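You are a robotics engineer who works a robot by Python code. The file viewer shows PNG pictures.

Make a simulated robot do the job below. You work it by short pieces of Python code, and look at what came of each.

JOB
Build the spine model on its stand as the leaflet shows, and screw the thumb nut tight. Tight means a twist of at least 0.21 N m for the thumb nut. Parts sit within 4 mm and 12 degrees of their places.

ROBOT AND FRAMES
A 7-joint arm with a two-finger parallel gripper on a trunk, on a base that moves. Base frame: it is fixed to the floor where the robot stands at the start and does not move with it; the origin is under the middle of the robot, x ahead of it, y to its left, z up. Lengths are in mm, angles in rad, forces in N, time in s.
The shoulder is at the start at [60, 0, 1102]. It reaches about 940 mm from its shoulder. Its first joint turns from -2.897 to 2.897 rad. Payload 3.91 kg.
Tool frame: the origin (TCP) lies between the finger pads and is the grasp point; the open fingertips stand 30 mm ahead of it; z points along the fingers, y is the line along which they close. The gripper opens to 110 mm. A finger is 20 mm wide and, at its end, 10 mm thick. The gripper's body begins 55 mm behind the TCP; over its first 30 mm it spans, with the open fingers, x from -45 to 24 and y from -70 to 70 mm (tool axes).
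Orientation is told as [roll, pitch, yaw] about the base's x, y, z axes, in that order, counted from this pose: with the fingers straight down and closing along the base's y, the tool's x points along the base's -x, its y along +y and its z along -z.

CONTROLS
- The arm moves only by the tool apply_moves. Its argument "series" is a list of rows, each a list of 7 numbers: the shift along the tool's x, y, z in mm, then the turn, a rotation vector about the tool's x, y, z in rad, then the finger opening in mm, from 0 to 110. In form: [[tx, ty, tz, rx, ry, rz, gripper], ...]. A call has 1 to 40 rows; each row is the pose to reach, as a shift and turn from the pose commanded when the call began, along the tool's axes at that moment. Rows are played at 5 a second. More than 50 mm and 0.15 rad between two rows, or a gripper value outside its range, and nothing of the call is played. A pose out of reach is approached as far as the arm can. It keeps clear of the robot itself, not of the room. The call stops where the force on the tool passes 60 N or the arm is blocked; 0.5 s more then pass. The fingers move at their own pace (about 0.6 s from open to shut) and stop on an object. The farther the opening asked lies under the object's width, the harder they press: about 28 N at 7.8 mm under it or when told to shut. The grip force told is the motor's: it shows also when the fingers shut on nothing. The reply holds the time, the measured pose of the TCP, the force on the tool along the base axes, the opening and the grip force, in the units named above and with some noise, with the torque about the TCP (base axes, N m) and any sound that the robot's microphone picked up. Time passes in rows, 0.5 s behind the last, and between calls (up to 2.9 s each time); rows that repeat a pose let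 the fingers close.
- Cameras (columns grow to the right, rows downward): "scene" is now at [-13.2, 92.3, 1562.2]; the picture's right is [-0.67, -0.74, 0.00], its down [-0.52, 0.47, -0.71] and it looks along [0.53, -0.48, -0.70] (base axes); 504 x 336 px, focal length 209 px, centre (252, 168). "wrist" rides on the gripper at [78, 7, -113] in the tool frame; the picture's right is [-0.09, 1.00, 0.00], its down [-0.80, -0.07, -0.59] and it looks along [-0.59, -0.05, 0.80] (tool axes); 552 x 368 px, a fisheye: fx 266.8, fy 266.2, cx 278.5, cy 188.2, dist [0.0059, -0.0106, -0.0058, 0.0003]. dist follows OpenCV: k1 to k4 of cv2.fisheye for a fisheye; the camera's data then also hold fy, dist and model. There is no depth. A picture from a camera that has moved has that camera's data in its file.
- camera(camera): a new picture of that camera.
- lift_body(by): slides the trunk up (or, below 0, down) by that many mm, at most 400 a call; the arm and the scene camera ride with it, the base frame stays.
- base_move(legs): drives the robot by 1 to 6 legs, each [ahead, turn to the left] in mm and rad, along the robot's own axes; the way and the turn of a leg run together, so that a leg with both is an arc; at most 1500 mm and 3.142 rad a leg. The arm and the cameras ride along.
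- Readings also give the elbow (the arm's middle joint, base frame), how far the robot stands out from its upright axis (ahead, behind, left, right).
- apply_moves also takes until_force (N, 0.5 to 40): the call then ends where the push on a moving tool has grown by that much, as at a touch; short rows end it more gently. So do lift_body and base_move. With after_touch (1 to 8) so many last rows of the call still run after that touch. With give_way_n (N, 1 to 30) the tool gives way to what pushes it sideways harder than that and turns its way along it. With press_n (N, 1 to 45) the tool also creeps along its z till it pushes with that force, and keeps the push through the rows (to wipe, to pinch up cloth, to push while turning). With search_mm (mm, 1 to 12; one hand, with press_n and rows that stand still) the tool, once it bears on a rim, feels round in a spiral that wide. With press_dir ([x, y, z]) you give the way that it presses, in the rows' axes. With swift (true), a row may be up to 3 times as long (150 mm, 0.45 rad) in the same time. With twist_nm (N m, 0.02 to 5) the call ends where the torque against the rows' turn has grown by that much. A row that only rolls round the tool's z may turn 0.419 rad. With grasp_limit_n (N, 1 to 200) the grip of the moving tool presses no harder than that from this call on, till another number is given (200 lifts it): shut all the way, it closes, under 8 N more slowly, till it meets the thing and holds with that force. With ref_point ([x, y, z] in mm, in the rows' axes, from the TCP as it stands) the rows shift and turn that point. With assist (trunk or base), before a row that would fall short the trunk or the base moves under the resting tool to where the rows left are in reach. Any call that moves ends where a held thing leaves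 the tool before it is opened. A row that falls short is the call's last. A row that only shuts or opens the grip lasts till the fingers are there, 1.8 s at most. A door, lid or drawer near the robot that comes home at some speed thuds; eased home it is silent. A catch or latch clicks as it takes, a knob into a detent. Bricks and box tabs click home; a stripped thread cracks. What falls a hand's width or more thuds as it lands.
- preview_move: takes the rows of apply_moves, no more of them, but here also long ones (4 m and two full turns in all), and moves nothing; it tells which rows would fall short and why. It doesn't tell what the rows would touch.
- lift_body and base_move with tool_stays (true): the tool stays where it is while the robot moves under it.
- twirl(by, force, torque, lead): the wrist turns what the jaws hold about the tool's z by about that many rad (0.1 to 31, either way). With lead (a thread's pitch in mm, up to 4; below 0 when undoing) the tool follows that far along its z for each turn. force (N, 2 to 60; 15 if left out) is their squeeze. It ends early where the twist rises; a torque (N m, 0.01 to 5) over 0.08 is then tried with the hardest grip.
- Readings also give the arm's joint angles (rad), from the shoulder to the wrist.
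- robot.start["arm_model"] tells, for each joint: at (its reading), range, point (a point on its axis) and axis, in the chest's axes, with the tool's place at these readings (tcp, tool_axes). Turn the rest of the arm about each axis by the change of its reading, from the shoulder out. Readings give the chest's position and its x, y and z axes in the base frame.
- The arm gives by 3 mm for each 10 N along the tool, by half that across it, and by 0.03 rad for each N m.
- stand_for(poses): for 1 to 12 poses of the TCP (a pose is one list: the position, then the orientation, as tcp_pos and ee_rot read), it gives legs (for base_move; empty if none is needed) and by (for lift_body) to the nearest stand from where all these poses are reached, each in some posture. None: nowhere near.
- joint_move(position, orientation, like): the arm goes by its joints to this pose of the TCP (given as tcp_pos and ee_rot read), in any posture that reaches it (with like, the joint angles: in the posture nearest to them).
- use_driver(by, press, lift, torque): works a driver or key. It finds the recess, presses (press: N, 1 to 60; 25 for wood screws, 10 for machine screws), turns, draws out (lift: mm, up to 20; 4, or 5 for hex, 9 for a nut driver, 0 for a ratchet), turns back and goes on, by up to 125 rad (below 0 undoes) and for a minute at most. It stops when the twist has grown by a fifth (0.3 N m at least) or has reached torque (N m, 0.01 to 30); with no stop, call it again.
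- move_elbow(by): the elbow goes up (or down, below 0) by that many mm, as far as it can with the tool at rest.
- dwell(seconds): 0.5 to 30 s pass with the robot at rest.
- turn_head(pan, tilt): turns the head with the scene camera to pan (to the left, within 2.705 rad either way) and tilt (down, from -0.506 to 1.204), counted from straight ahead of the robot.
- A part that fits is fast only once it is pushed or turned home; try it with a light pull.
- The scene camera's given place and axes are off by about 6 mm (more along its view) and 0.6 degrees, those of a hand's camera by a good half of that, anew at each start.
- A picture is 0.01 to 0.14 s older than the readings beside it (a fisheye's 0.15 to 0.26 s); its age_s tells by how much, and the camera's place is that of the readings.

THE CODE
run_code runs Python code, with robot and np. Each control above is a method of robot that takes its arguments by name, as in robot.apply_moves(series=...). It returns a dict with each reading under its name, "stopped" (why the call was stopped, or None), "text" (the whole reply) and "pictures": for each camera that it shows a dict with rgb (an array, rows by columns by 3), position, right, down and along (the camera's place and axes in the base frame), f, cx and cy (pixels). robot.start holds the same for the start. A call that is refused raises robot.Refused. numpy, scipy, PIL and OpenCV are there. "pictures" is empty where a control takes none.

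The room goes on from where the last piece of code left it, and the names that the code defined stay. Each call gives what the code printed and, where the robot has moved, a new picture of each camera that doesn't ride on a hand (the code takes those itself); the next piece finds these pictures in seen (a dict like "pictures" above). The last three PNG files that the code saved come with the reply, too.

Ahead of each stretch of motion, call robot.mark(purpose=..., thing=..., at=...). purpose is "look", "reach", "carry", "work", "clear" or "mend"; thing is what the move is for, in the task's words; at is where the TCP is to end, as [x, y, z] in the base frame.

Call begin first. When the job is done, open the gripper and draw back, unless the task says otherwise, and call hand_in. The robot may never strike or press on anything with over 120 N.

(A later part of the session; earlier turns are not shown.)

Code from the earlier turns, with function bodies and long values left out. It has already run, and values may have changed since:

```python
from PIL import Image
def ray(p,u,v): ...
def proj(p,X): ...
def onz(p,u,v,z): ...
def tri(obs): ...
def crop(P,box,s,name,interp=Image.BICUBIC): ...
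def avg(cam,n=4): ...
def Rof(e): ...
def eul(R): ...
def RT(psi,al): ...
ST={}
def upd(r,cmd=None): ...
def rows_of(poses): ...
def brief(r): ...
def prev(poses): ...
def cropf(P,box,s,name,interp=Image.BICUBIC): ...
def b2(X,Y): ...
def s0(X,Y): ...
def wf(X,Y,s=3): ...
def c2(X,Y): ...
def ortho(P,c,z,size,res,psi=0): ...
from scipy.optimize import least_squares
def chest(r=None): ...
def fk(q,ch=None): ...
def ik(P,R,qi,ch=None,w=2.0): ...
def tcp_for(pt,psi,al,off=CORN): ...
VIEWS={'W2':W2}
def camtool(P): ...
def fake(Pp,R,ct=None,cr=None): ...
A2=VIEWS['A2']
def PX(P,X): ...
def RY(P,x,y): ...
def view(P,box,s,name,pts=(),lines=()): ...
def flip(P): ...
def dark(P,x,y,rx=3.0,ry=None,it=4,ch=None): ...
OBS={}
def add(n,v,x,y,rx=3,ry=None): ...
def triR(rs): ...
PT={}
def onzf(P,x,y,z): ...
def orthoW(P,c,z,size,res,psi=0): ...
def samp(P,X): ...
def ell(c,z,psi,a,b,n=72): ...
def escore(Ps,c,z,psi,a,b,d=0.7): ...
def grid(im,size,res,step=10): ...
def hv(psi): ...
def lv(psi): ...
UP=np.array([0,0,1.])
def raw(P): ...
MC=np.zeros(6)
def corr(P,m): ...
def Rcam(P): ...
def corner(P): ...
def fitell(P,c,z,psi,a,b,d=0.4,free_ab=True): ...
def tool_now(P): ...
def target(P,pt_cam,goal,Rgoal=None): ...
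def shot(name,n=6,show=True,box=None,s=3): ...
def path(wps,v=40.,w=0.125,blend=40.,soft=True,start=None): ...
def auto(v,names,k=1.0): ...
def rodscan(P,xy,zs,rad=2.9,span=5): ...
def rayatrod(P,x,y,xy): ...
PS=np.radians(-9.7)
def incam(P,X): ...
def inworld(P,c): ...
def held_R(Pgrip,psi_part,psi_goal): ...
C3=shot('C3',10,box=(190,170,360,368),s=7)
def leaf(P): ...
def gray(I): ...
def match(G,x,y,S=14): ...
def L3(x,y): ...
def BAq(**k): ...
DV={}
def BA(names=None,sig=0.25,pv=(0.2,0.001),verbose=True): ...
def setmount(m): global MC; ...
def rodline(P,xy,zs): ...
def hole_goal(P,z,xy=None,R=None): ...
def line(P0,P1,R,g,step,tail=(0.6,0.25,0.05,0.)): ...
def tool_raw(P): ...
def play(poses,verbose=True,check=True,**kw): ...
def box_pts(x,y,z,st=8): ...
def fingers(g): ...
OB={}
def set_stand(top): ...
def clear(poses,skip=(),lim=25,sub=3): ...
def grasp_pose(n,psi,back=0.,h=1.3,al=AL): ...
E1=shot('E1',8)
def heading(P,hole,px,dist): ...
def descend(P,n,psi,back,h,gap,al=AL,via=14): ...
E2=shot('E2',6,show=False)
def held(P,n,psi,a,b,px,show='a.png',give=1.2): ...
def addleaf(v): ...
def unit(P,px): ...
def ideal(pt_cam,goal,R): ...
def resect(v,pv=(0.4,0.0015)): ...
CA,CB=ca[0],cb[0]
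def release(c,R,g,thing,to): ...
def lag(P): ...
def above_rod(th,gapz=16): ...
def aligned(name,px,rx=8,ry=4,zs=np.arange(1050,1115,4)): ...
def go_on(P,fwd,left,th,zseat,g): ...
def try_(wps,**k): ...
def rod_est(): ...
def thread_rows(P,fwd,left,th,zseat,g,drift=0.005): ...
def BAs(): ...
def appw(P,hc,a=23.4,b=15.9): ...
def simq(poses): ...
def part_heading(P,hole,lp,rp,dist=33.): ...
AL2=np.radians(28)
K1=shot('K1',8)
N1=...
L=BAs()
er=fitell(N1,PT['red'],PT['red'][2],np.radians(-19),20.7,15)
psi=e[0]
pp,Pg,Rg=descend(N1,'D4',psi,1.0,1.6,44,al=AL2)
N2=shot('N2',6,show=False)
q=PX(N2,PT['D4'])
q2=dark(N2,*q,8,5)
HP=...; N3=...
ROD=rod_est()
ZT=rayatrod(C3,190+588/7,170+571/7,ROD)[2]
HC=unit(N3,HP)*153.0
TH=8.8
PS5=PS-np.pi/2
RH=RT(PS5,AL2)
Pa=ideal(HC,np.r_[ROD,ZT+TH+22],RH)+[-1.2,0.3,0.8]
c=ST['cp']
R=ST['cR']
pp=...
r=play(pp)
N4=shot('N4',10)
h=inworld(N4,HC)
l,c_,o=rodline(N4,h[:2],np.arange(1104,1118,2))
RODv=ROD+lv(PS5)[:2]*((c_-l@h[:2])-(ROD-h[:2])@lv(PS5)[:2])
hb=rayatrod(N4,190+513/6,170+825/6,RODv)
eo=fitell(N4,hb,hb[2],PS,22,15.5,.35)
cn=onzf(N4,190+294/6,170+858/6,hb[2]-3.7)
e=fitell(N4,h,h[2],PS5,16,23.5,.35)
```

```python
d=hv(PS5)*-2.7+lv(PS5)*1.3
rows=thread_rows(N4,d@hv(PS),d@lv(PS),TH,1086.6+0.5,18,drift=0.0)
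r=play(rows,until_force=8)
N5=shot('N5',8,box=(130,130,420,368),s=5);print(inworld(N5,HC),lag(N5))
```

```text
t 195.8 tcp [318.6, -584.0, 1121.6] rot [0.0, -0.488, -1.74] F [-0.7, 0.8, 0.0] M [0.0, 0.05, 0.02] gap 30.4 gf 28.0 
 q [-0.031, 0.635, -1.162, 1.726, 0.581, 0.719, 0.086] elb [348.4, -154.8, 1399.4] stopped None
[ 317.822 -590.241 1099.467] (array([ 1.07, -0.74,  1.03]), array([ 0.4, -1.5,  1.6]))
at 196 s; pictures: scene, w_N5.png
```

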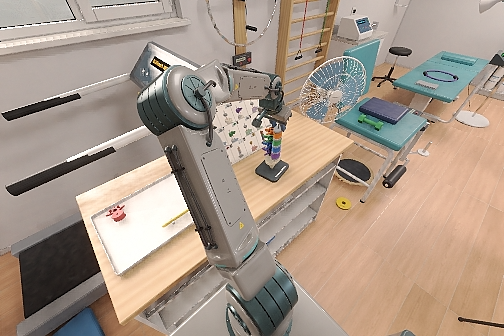

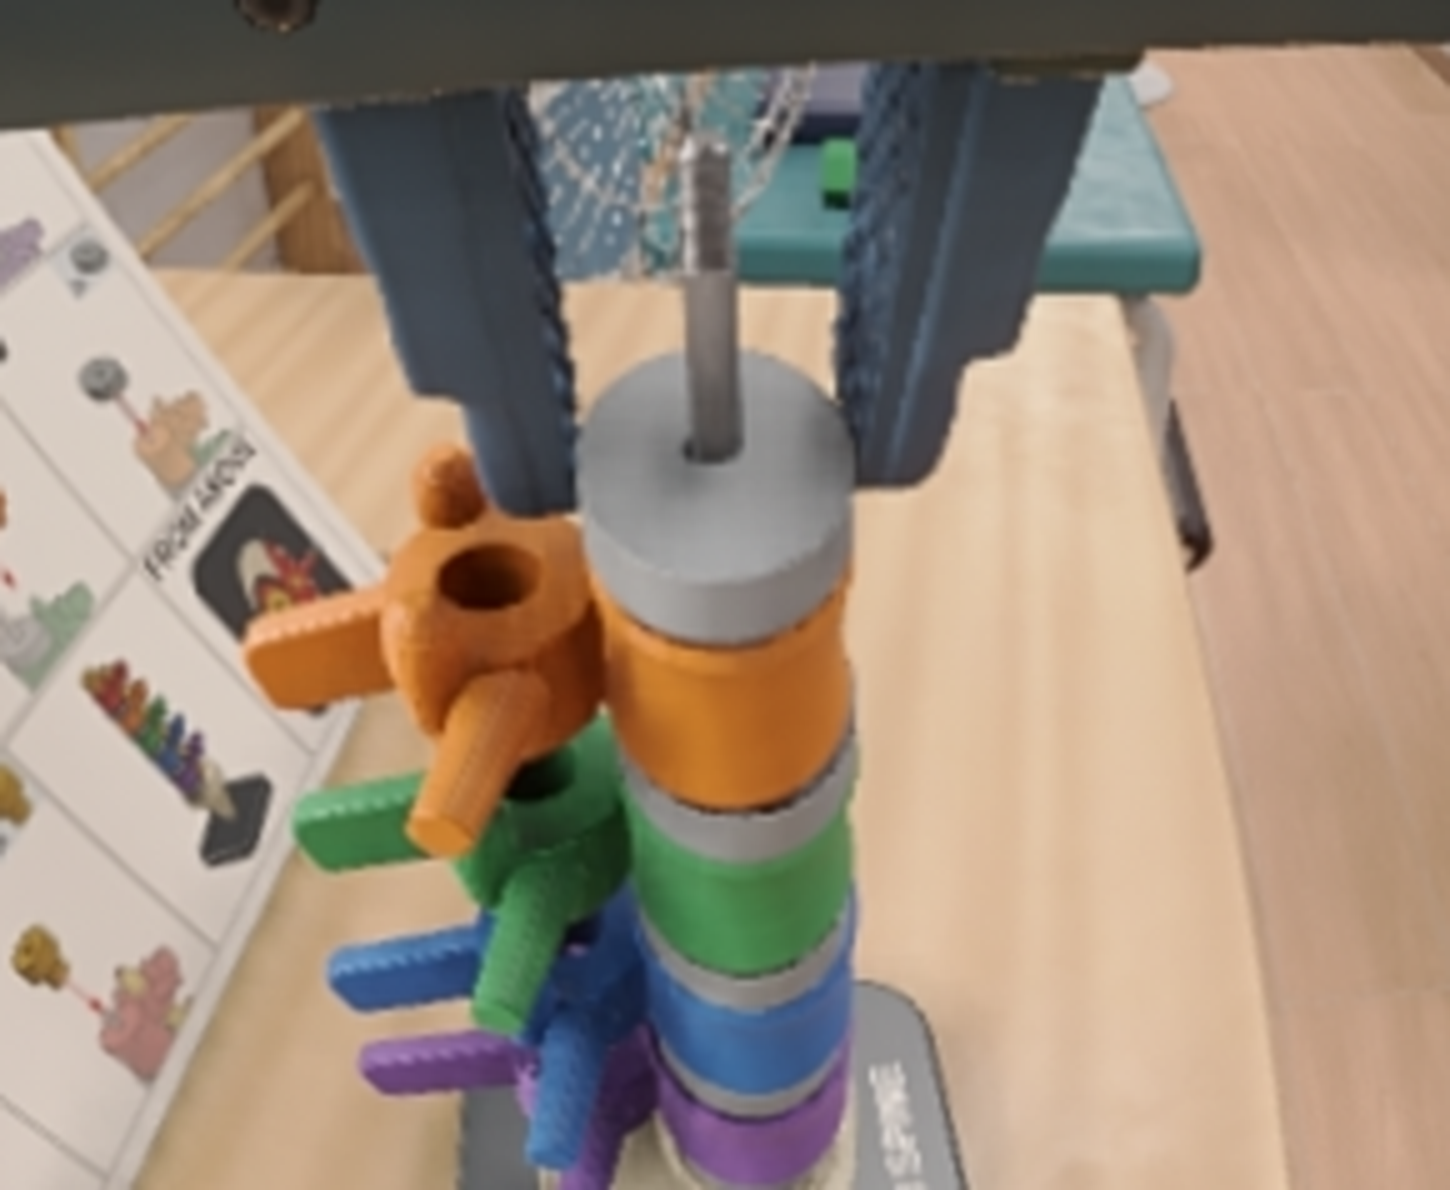

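```python
h=inworld(N5,HC);ft=rayatrod(N5,130+711/5,130+268/5,h[:2]);ztop=1121.0-(ft[2]-h[2]);print('disc top at',ztop)
dz=float(np.clip(ztop-1095.4,0,3))
set_stand(1096)
c=ST['cp']-UP*dz;R=ST['cR']
psi=np.radians(-18.5);Pg,Rg=grasp_pose('red',psi,1.5,3,AL2)
pre=Pg-hv(psi)*14+UP*45
pp=try_([(c+UP*22,R,36),(c+UP*55-hv(PS5)*45,R,42),(np.array([560,-290,1110]),RT(-0.9,AL2),52),(Pg-hv(psi)*20+UP*85,Rg,55),(pre,Rg,55)],v=42,w=0.135,blend=22,start=(c,R,36))
ext=pp[:-3]+[(Pg+UP*20,Rg,55),(Pg,Rg,55)];t=prev(ext)['text'];clear(ext,skip=('red','red_arch','rod','stack','arches'))
print([ (p_[0]-c).round(1).tolist() for p_ in pp[:4]])
```

```text
disc top at 1098.0670931812144
23
close: {('fing', 'rod'): (9.6, 0), ('fing', 'stack'): (0.0, 0), ('fing', 'arches'): (0.0, 0), ('fing', 'red'): (24.0, 21)}
every row is in reach
every row is in reach
close: {('fing', 'floor'): (3.5, 21)}
[[0.6, 3.4, 18.6], [5.5, 31.2, 44.9], [24.0, 61.8, 50.5], [51.4, 90.9, 43.0]]
at 196 s; pictures: scene
```

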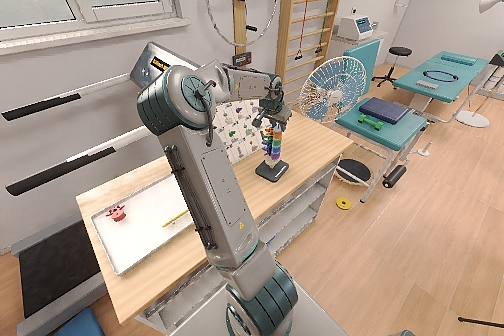

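```python
r=play([(c+UP*0.9,R,18),(c+UP*0.2,R,18)],verbose=True)
release(c,R,36,'fifth disc',c+UP*55-hv(PS5)*45)
robot.mark(purpose='reach',thing='red vertebra',at=Pg.round().tolist())
r=play(pp)
O1=shot('O1',8)
print(PX(O1,PT['red']))
```

```text
t 196.6 tcp [318.6, -585.3, 1119.3] rot [0.002, -0.489, -1.741] F [0.1, -1.3, 0.7] M [0.02, 0.0, -0.02] gap 30.4 gf 27.7 
 q [-0.028, 0.637, -1.157, 1.73, 0.585, 0.712, 0.082] elb [349.1, -149.9, 1399.9] stopped None
t 202.1 tcp [732.3, -82.8, 943.2] rot [-0.007, -0.488, -0.324] F [0.6, -0.6, 0.4] M [0.0, 0.0, 0.0] gap 54.6 gf 0.1 
 q [-0.719, 0.716, -0.482, 1.836, 0.649, 0.225, -0.243] elb [403.8, 35.7, 1365.3] stopped None
[273.007 246.243]
at 202 s; pictures: scene, w_O1.png
```

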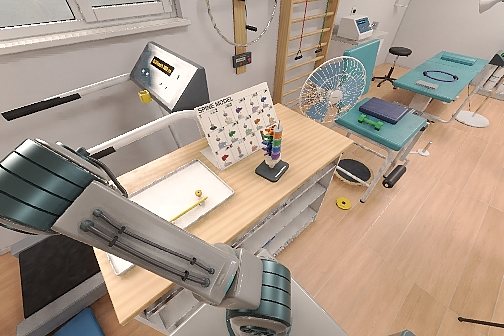

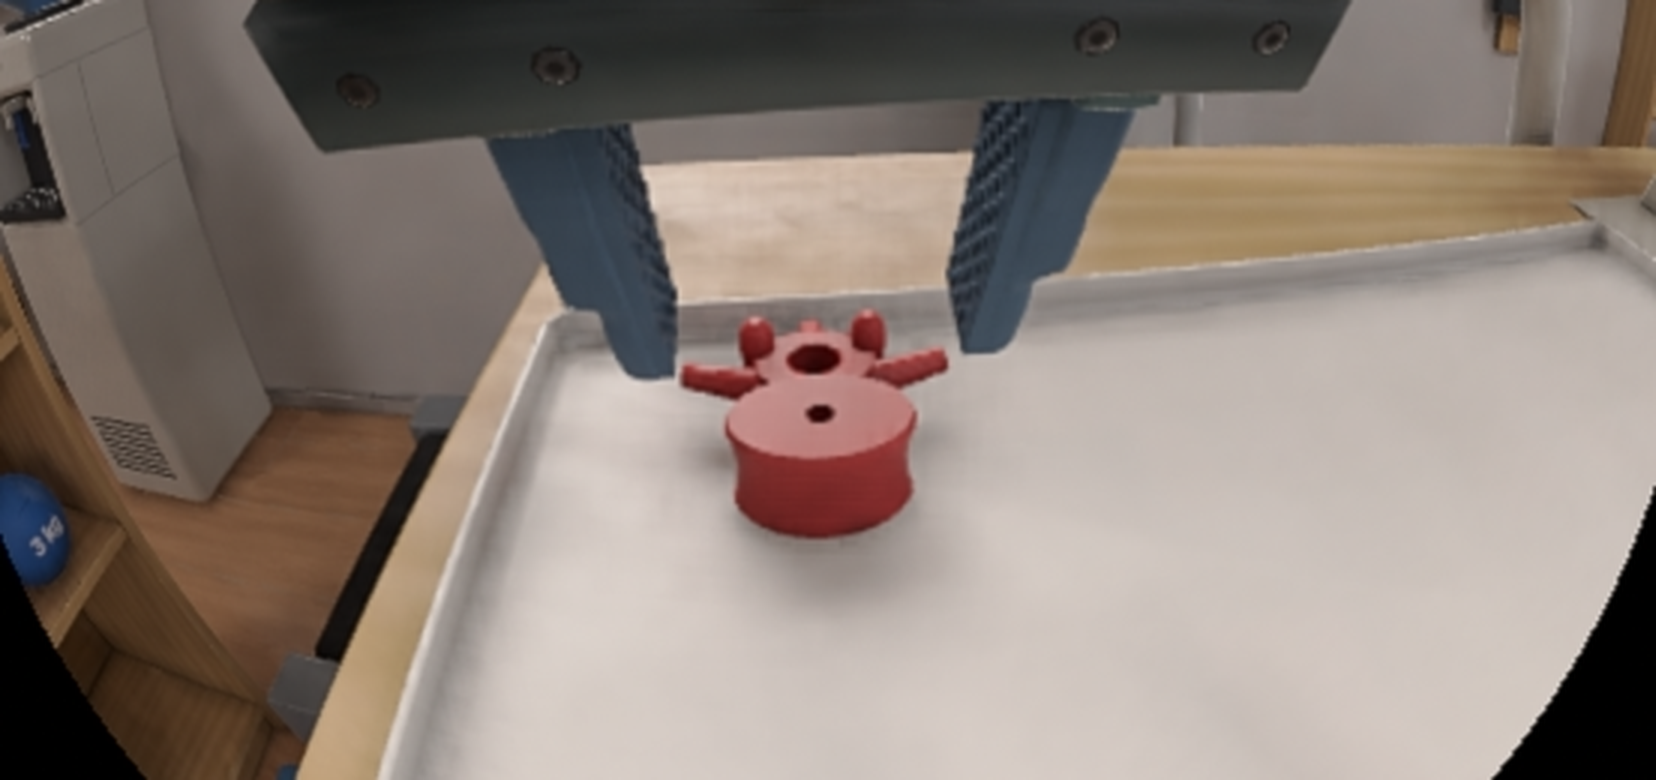

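```python
HD5=HC.copy()
q=dark(O1,819/3,108+412/3,7,4.5);hr=onzf(O1,*q,PT['red'][2]);print(hr,PT['red'],lag(O1))
e=fitell(O1,hr,hr[2],psi,20.8,14.9);hs=heading(O1,hr,(810/3,108+323/3),52);hp=part_heading(O1,hr,(755/3,108+321/3),(868/3,108+314/3))
print(np.degrees(e[0]).round(1),e[1:],hs,hp)
OBS['red']['O1']=q;resect('O1',pv=(0.6,0.001))
psi=np.radians((hs[0]+hp[0])/2)
pp,Pg,Rg=descend(O1,'red',psi,1.5,3.0,55,al=AL2,via=20)
r=play(pp,until_force=4)
O2=shot('O2',6,show=False);DV['O2']=DV['O1'];setmount(MC);print(corner(O2),lag(O2))
q=PX(O2,PT['red']);q2=dark(O2,*q,8,4.5);print(q,q2)
if not r['stopped'] and np.abs(q2-[270.7,194]).max()<6:
    r=play([(Pg,Rg,27.)]*2)
    O3=shot('O3',10,box=(170,150,380,280),s=6);DV['O3']=DV['O1'];setmount(MC)
    HP=dark(O3,271.2,q2[1],8,4.5);print(HP,corner(O3))
    u,d0,d1=held(O3,'red',psi,20.9,14.9,HP,'b.png')
```

```text
[748.93  -88.102 889.077] [748.761 -87.726 889.077] (array([ 1.32,  0.43, -0.09]), array([-4.6,  3.8, -4.2]))
-19.5 (np.float64(20.795920295627873), np.float64(14.905803516806415), array([749.072, -88.183])) (np.float64(-19.713286253209706), array([ 797.906, -105.651,  879.663])) (np.float64(-19.72586625950873), np.float64(29.00841271877497), array([ 31.079, -11.144,   4.673]))
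O1 dv [ 0.24 -0.17 -0.04] [0.   0.01 0.  ]
t 204.8 tcp [742.1, -87.0, 895.8] rot [0.004, -0.484, -0.347] F [0.6, 0.2, 0.2] M [-0.02, -0.01, 0.02] gap 54.6 gf 0.0 
 q [-0.627, 0.805, -0.377, 1.791, 0.679, 0.155, -0.265] elb [432.4, 22.2, 1339.9] stopped None
[749.013 -88.898 865.222] (array([ 3.05, -1.35, -1.09]), array([-0.7,  5.7, -2.4]))
[269.552 195.648] [269.37  195.719]
t 205.6 tcp [742.2, -86.9, 895.6] rot [0.004, -0.482, -0.347] F [-0.2, 0.1, -0.5] M [0.02, 0.04, 0.02] gap 40.8 gf 27.9 
 q [-0.627, 0.806, -0.377, 1.791, 0.679, 0.157, -0.264] elb [432.4, 22.2, 1339.9] stopped None
[271.463 194.131] [749.066 -88.796 865.061]
by place 143.1 z 889.8 | by width 145.61 fit -18.8 20.64 14.9 [0.25 0.05]
at 206 s; pictures: scene, w_O3.png, b.png
```

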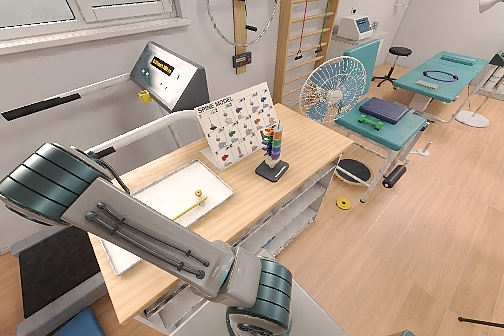

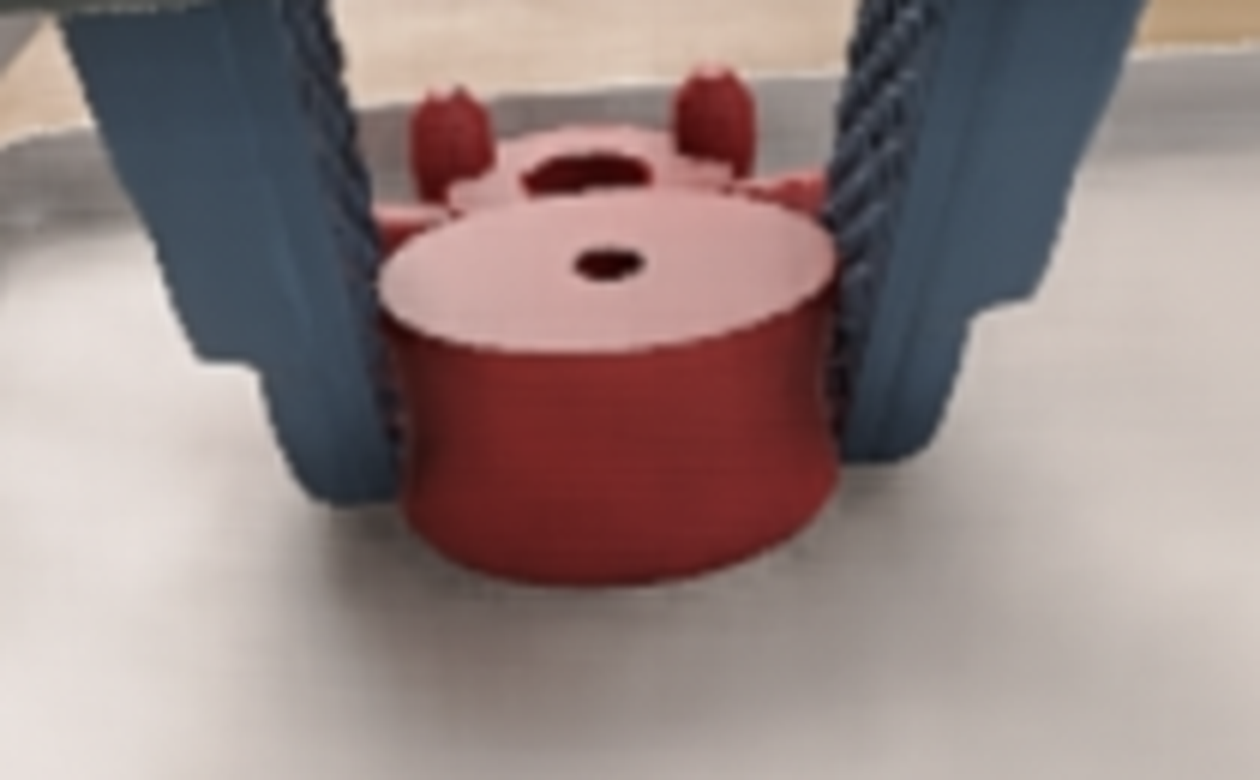

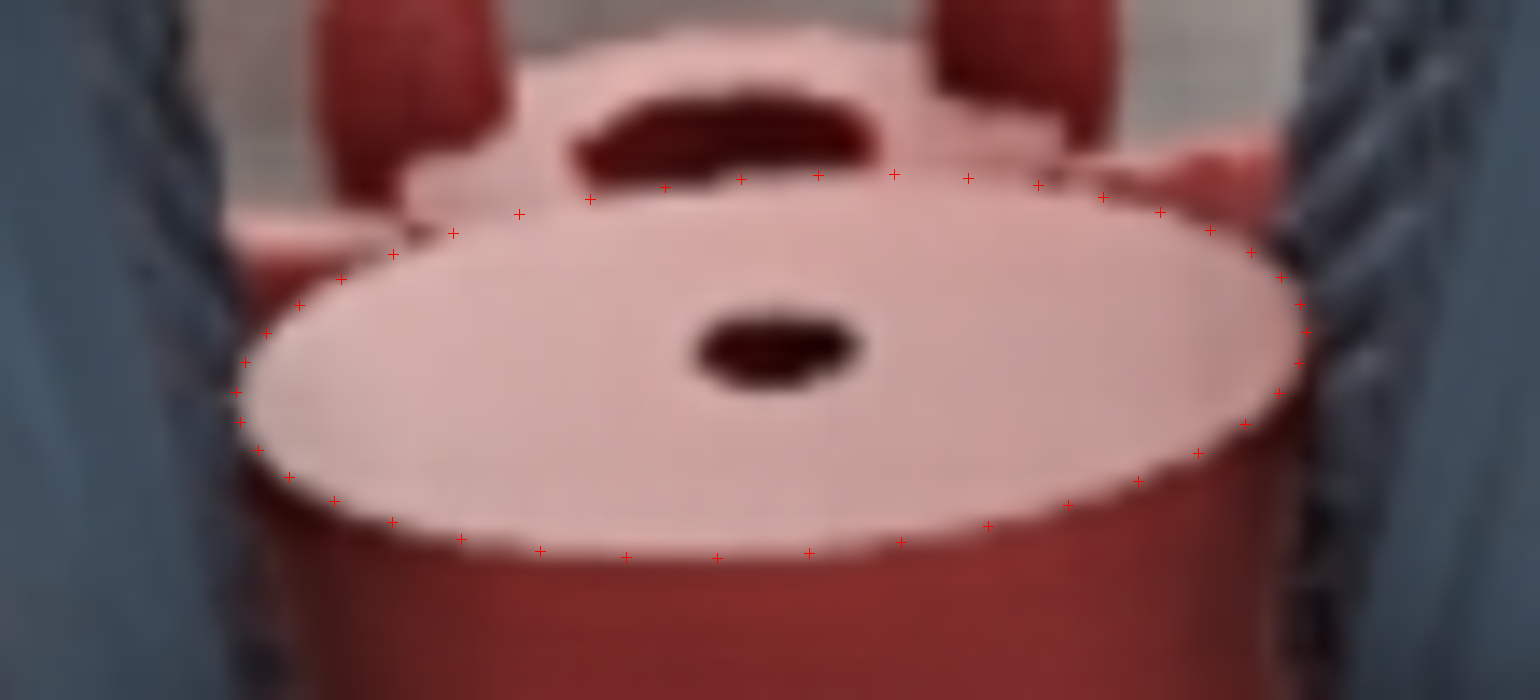

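```python
HC=unit(O3,HP)*144.8;TH=25.8
RH=RT(PS,AL2)
Pa=above_rod(TH,18)+[0.6,0.8,-1]
OB.pop('red');OB.pop('red_arch')
c=ST['cp'];R=ST['cR']
pp=path([(c+UP*70-hv(psi)*12,R,27),(np.array([450,-390,1170]),RT(-0.22,AL2),27),(Pa+UP*14+lv(PS)*55,RH,27),(Pa,RH,27)],v=45,w=0.135,blend=35)
clear(pp);print(len(pp))
robot.mark(purpose='carry',thing='red vertebra',at=(Pa-UP*59).round().tolist())
r=play(pp)
O4,fwd,left=aligned('O4',HP,8,4.5,zs=np.arange(1108,1119,2))
print(appw(O4,HC,21,15),ST['r']['finger_gap'])
```

```text
close: {('fing', 'floor'): (10.0, 0)}
22
t 210.0 tcp [312.9, -589.8, 1188.7] rot [0.003, -0.49, -0.172] F [-0.4, -0.6, -0.9] M [-0.01, 0.03, -0.01] gap 40.8 gf 27.4 
 q [0.562, 0.525, -0.724, 1.41, 0.852, 1.337, -1.628] elb [245.3, -227.9, 1416.8] stopped None
O4 57
O4 dv [ 0.12 -0.65  0.49] [ 0.1   0.07 -0.02]
code31:32: RuntimeWarning: Mean of empty slice.
  return l[:2],l[:2]@xy+o[ok,1].mean(),o
numpy/_core/_methods.py:144: RuntimeWarning: invalid value encountered in scalar divide
  ret = ret.dtype.type(ret / rcount)
hole [ 319.087 -591.482 1182.098] rod is ahead by -2.20, left by nan (stored place: 0.47) hole px moved [0.024 0.041] lag (array([ 2.01, -1.14,  1.3 ]), array([ 2.3, -0.2, -1.5]))
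(np.float64(-8.7), np.float64(20.95), np.float64(15.17), array([0.15, 0.07])) 40.8
at 210 s; pictures: scene, w_O4.png
```

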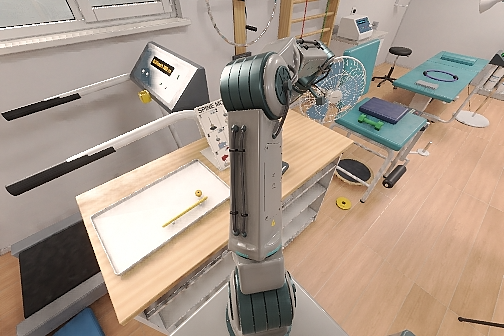

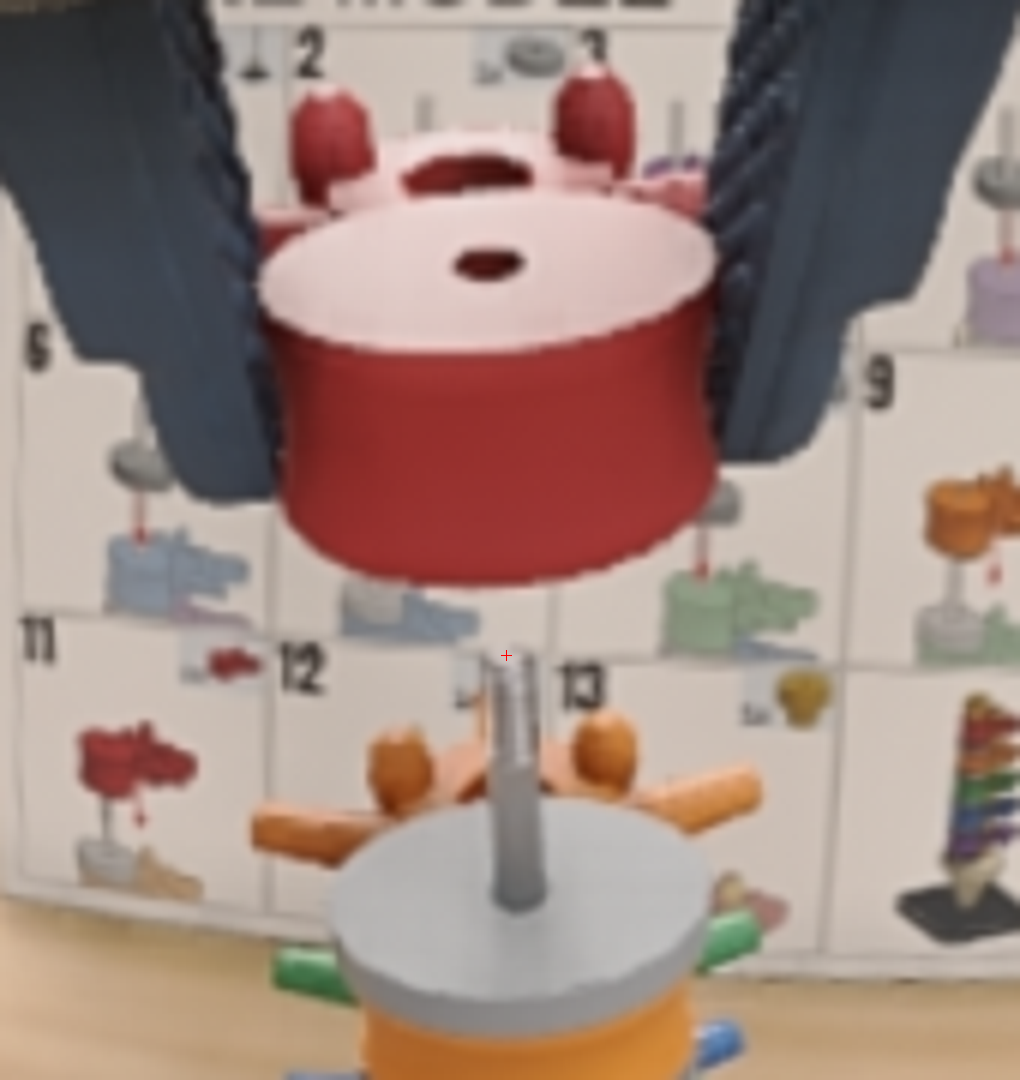

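```python
h=inworld(O4,HC)
left=np.mean([(rayatrod(O4,190+x/6,150+y/6,ROD)-h)@lv(PS) for x,y in((518,830),(513.5,720),(519,890))]);print(left)
rows=thread_rows(O4,-2.5,float(left),TH,1095.3,27,drift=0.003)
r=play(rows,until_force=8)
O5=shot('O5',8,box=(130,130,420,368),s=5);print(inworld(O5,HC),lag(O5))
```

```text
0.2894514178167317
t 214.2 tcp [309.6, -589.5, 1127.7] rot [0.001, -0.49, -0.172] F [4.7, -0.9, 5.4] M [0.07, -0.01, 0.0] gap 40.8 gf 27.6 
 q [0.56, 0.569, -0.714, 1.531, 0.913, 1.229, -1.742] elb [252.2, -239.1, 1410.2] stopped None
[ 316.279 -590.186 1121.016] (array([ 1.71, -0.38,  0.2 ]), array([ 2.9, -1.2, -0.2]))
at 214 s; pictures: scene, w_O5.png
```

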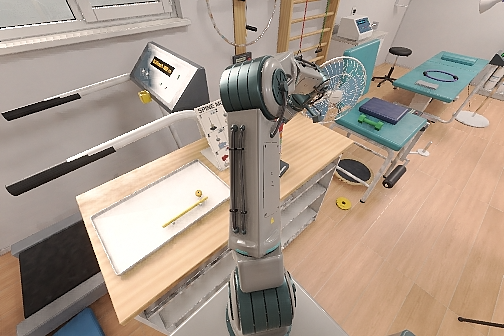

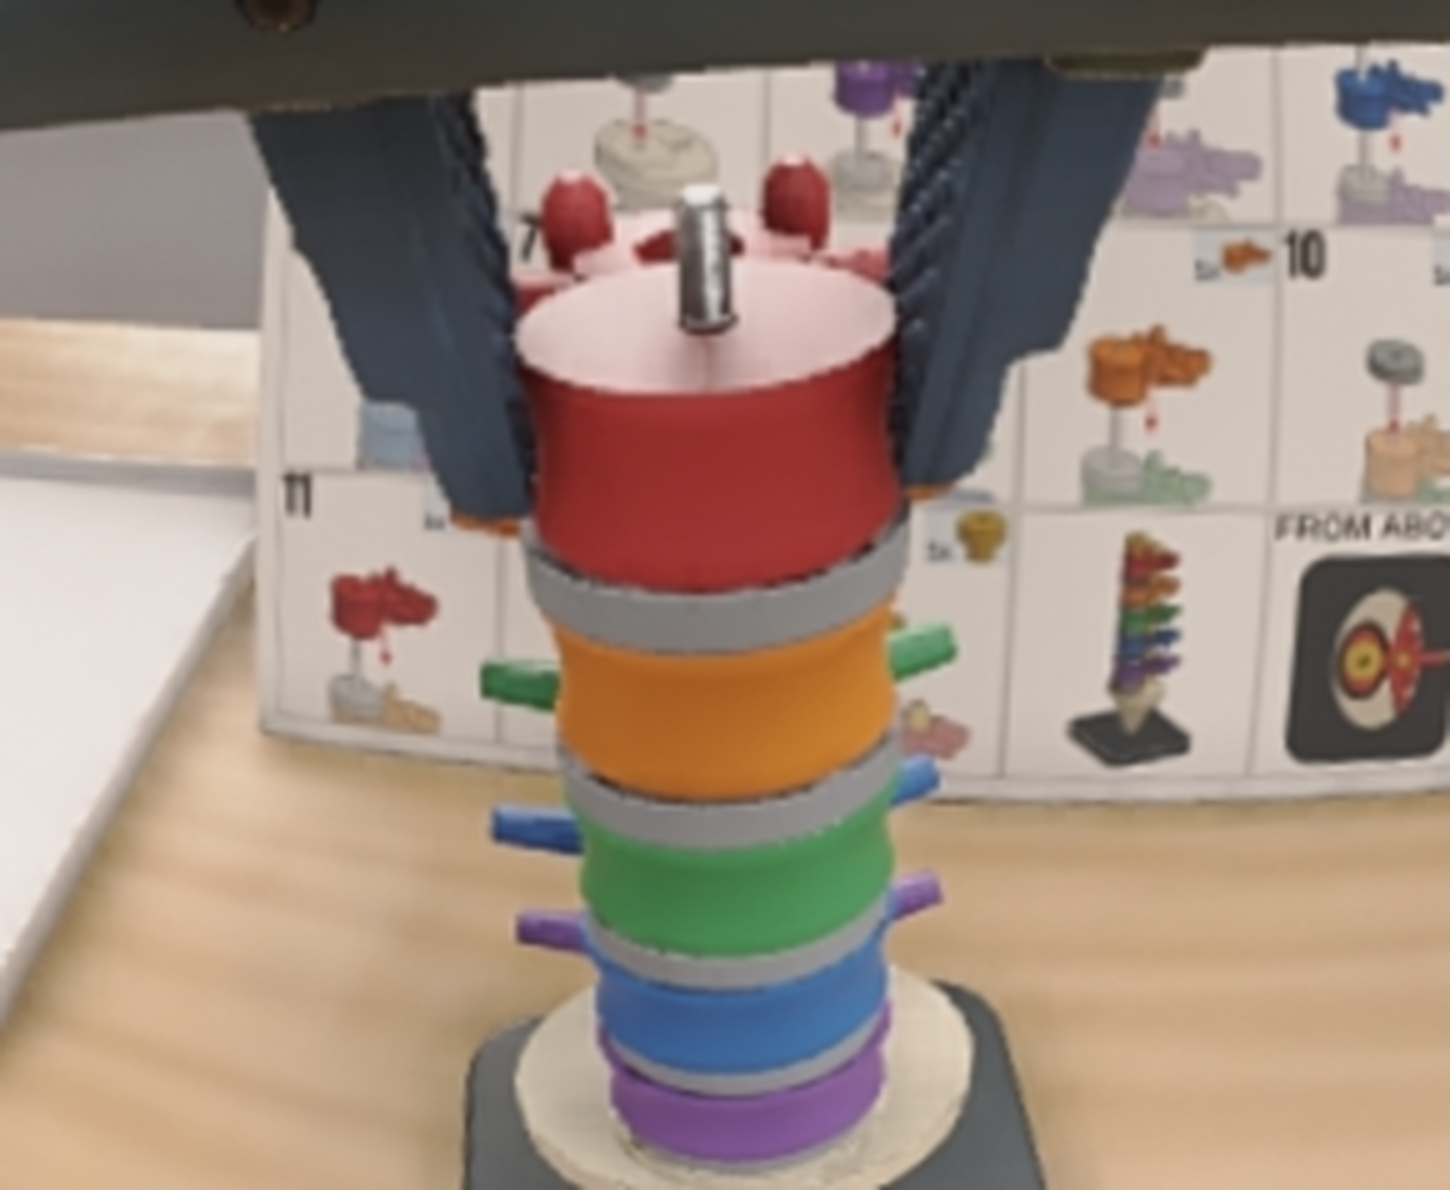

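```python
def cordscan(P,A,B,ts):
    d=(B-A)/np.linalg.norm(B-A);out=[]
    for t in ts:
        C=A+d*t;v=C-P['position'];l=np.cross(d,v);l/=np.linalg.norm(l)
        s=np.arange(-14,14,.05);X=C+s[None,:,None]*l+np.arange(-2,2.1,1)[:,None,None]*d
        I=samp(P,X).mean(0);y=(I[:,0]+I[:,1])/2-I[:,2];y=np.clip((y-15)/45,0,1)
        i=np.where(y>0.5)[0]
        if len(i)>150 and i[-1]-i[0]<len(i)+10 and i[0]>0 and i[-1]<len(s)-1: out.append((C+l*(s[i[0]]+s[i[-1]])/2,l,(s[i[-1]]-s[i[0]])/2,t))
    return out
A,B=CA.copy(),CB.copy()
for it in range(2):
    M=[]
    for v in('K1','M1','E1','C1','G1','A2','C2','K2'):
        o=cordscan(VIEWS[v],A,B,np.arange(8,185,8));M+=[(v,*x) for x in o]
        if it: print(v,len(o),np.median([x[2] for x in o]).round(2))
    d=(B-A)/np.linalg.norm(B-A);L=np.linalg.norm(B-A);e1=np.cross(d,UP);e1/=np.linalg.norm(e1)
    rm=np.median([x[3] for x in M]);M=[x for x in M if abs(x[3]-rm)<0.6]
    def f(x): return [((A+e1*x[0]+UP*x[1])*(1-t/L)+(B+e1*x[2]+UP*x[3])*t/L-C)@l for v,C,l,r_,t in M]
    s=least_squares(f,np.zeros(4),loss='soft_l1',f_scale=.3);A=A+e1*s.x[0]+UP*s.x[1];B=B+e1*s.x[2]+UP*s.x[3]
print(A,B,rm,np.std(s.fun),np.degrees(np.arctan2(*(A-B)[1::-1])))
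CD=(A-B)/np.linalg.norm(A-B)
def along(P,x,y):
    o,dd=RY(P,x,y);t=np.linalg.lstsq(np.c_[CD,-dd],o-B,rcond=None)[0];return t[0]
print('ends',along(K1,353/3,108+385/3),along(K1,1107/3,108+313/3),along(A2,20+482/5,200+457/5),along(A2,20+1173/5,200+516/5))
print('supports',along(K1,497/3,108+385/3),along(K1,965/3,108+330/3))
ims=[view(K1,(108,215,178,265),11,None),view(K1,(308,195,378,245),11,None)]
ims2=[view(E2,(90,190,160,240),11,None),view(E1,(128,245,198,295),11,None)]
Image.fromarray(np.vstack([np.hstack([np.array(i) for i in ims]),np.hstack([np.array(i) for i in ims2])])).save('a.png')
```

```text
K1 19 5.7
M1 14 6.4
E1 23 6.45
C1 23 6.38
G1 18 6.33
A2 22 5.75
C2 23 6.6
K2 14 5.63
[ 565.38  -129.578  876.847] [ 500.315 -308.315  876.758] 6.3000000000000895 0.22633645699415975 69.99729206874537
ends 195.34523379523515 -7.331995423253856 195.84376757538294 -5.291444687893025
supports 153.177886041081 33.16374195093363
at 214 s; pictures: a.png
```

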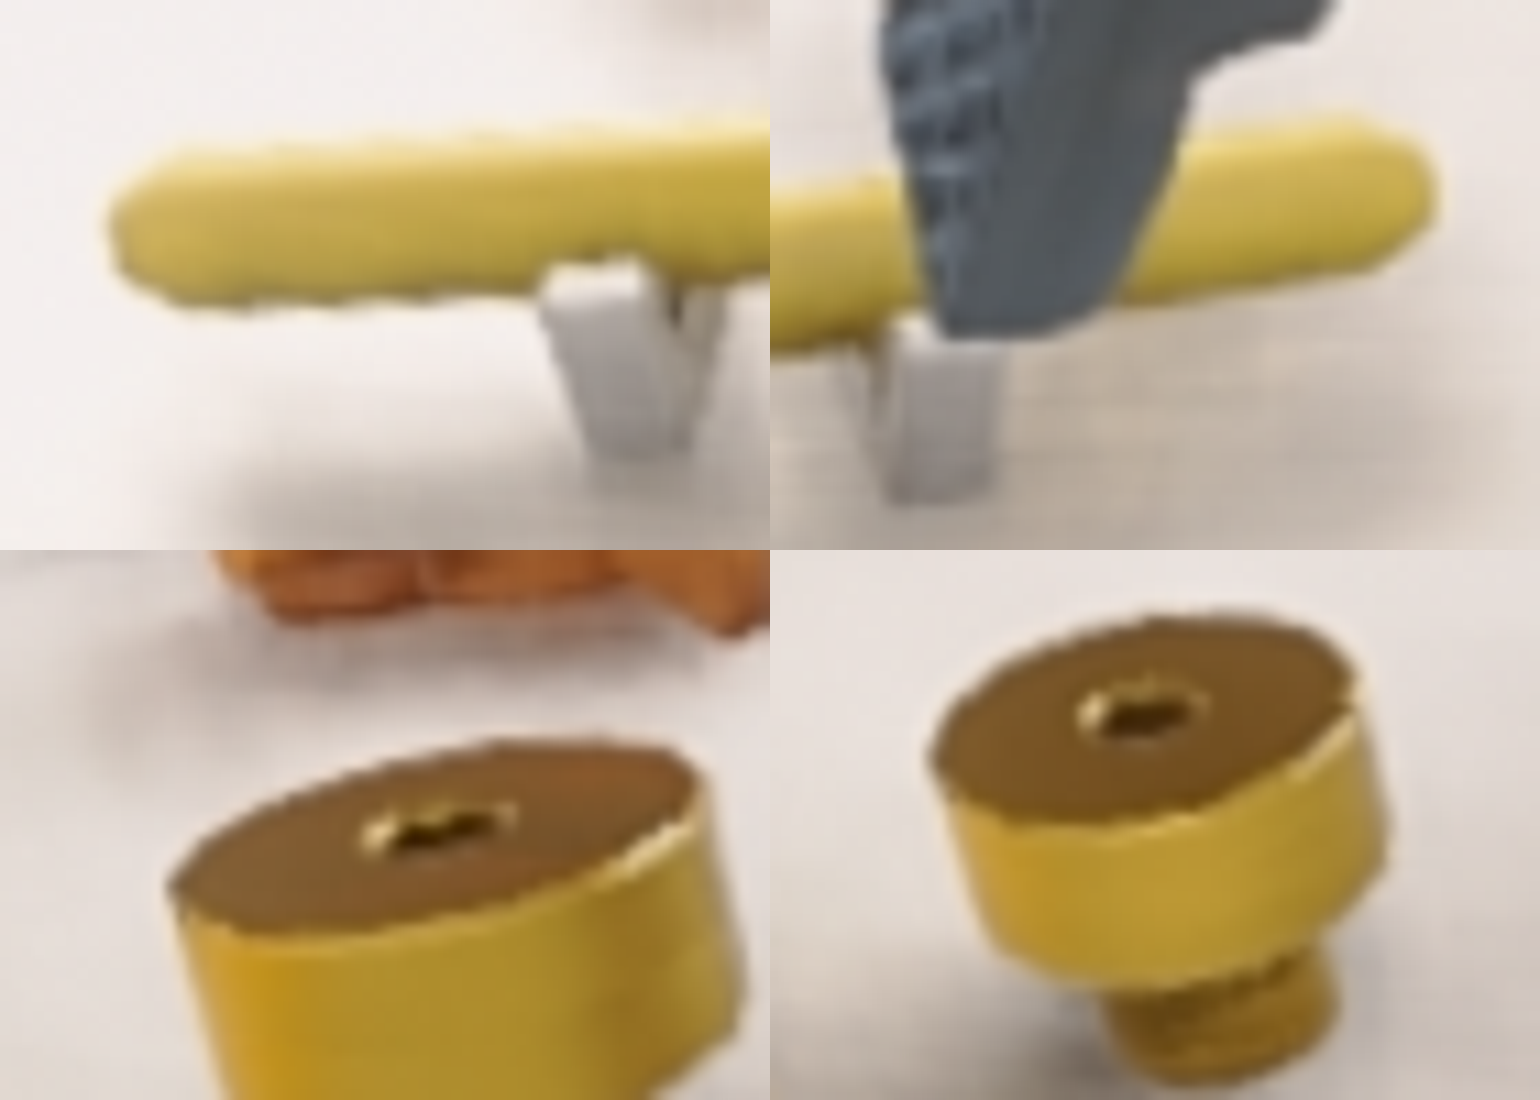

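```python
set_stand(1122)
for i,t in enumerate(np.linspace(-2,192,14)): OB['cord%d'%i]=(*(B+CD*t)[:2],8,883)
c=ST['cp']+hv(PS)*0.5+UP*0.5;R=ST['cR']
AL3=np.radians(45);psi=np.radians(-110)
PT['cordgrip']=B+CD*179
Pg,Rg=grasp_pose('cordgrip',psi,0,2.8,AL3)
pre=Pg-hv(psi)*12+UP*36
pp=try_([(c+UP*30-hv(PS)*30,R,54),(np.array([370,-450,1160]),RT(-0.45,AL2),45),(np.array([540,-250,1080]),RT(-1.4,np.radians(34)),32),(Pg-hv(psi)*8+UP*80,Rg,26),(pre,Rg,26)],v=42,w=0.135,blend=32,start=(c,R,54))
CANAL=ROD+hv(PS)[:2]*28.3
GT=np.array([3.5,0.5,23.]);PSC=PS-np.pi
RC=RT(PSC,-AL3)
def gpose(pt,R): return np.asarray(pt,float)-R@GT
ext=pp[1:-4:2]+[(pre,Rg,26),(Pg,Rg,26),(Pg+UP*60,Rg,5),(gpose([545,-200,1100],RT(-2.3,0.15)),RT(-2.3,0.15),5),(gpose([470,-370,1290],RT(-2.9,-0.6)),RT(-2.9,-0.6),5),(gpose([*CANAL,1335],RC),RC,5),(gpose([*CANAL,1145],RC),RC,5)]
t=prev(ext)['text'];clear(ext,skip=['cord%d'%i for i in range(14)])
```

```text
22
close: {('fing', 'rod'): (0.1, 2), ('fing', 'stack'): (0.0, 0), ('fing', 'arches'): (12.7, 0), ('fing', 'cord13'): (24.8, 20)}
every row is in reach
every row is in reach
close: {('fing', 'rod'): (1.6, 1), ('fing', 'stack'): (0.0, 0), ('fing', 'arches'): (4.6, 15), ('fing', 'floor'): (3.5, 10)}
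at 214 s; pictures: scene
```

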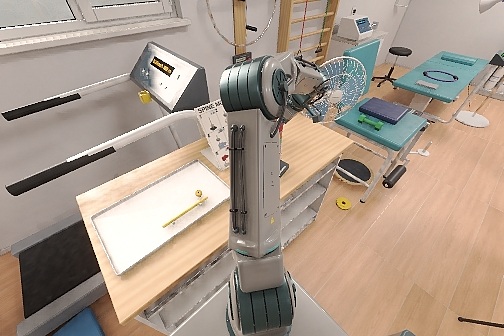

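```python
pp=try_([(c+UP*42-hv(PS)*45,R,54),(np.array([345,-460,1185]),RT(-0.45,AL2),45),(np.array([540,-250,1080]),RT(-1.4,np.radians(34)),32),(Pg-hv(psi)*8+UP*80,Rg,26),(pre,Rg,26)],v=42,w=0.135,blend=25,start=(c,R,54))
print([(p_[0]-c).round(1).tolist() for p_ in pp[:4]])
```

```text
22
close: {('fing', 'rod'): (15.6, 0), ('fing', 'stack'): (0.0, 0), ('fing', 'arches'): (12.9, 0), ('fing', 'cord13'): (24.8, 20)}
every row is in reach
[[-14.8, 2.5, 14.0], [-36.4, 12.1, 38.4], [-21.6, 42.1, 46.1], [1.1, 76.4, 50.1]]
at 214 s; pictures: scene
```

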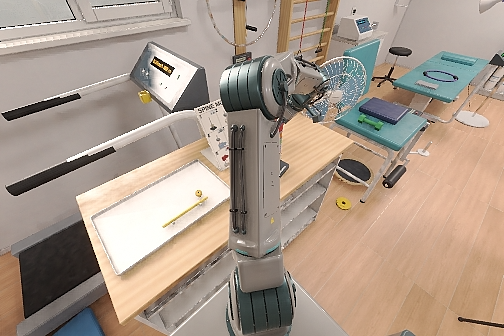

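```python
HRED=HC.copy()
release(c,R,54,'red vertebra',c+UP*42-hv(PS)*45)
robot.mark(purpose='reach',thing='spinal cord',at=Pg.round().tolist())
r=play(pp)
Q1=shot('Q1',8)
view(Q1,(200,150,350,300),8,'a.png',PX(Q1,[B+CD*t for t in(194.8,179,150,100,50,0)]))
S5=avg('scene',4);crop(S5,(245,105,305,195),14,'s.png')
```

```text
t 220.2 tcp [572.1, -116.9, 931.4] rot [0.002, -0.787, -1.925] F [0.5, 0.0, -0.2] M [0.01, 0.0, 0.03] gap 26.1 gf 0.1 
 q [-0.747, 0.756, -0.318, 1.895, -0.59, 0.983, 2.464] elb [409.8, 53.9, 1356.2] stopped None
at 220 s; pictures: scene, w_Q1.png, a.png, s.png
```

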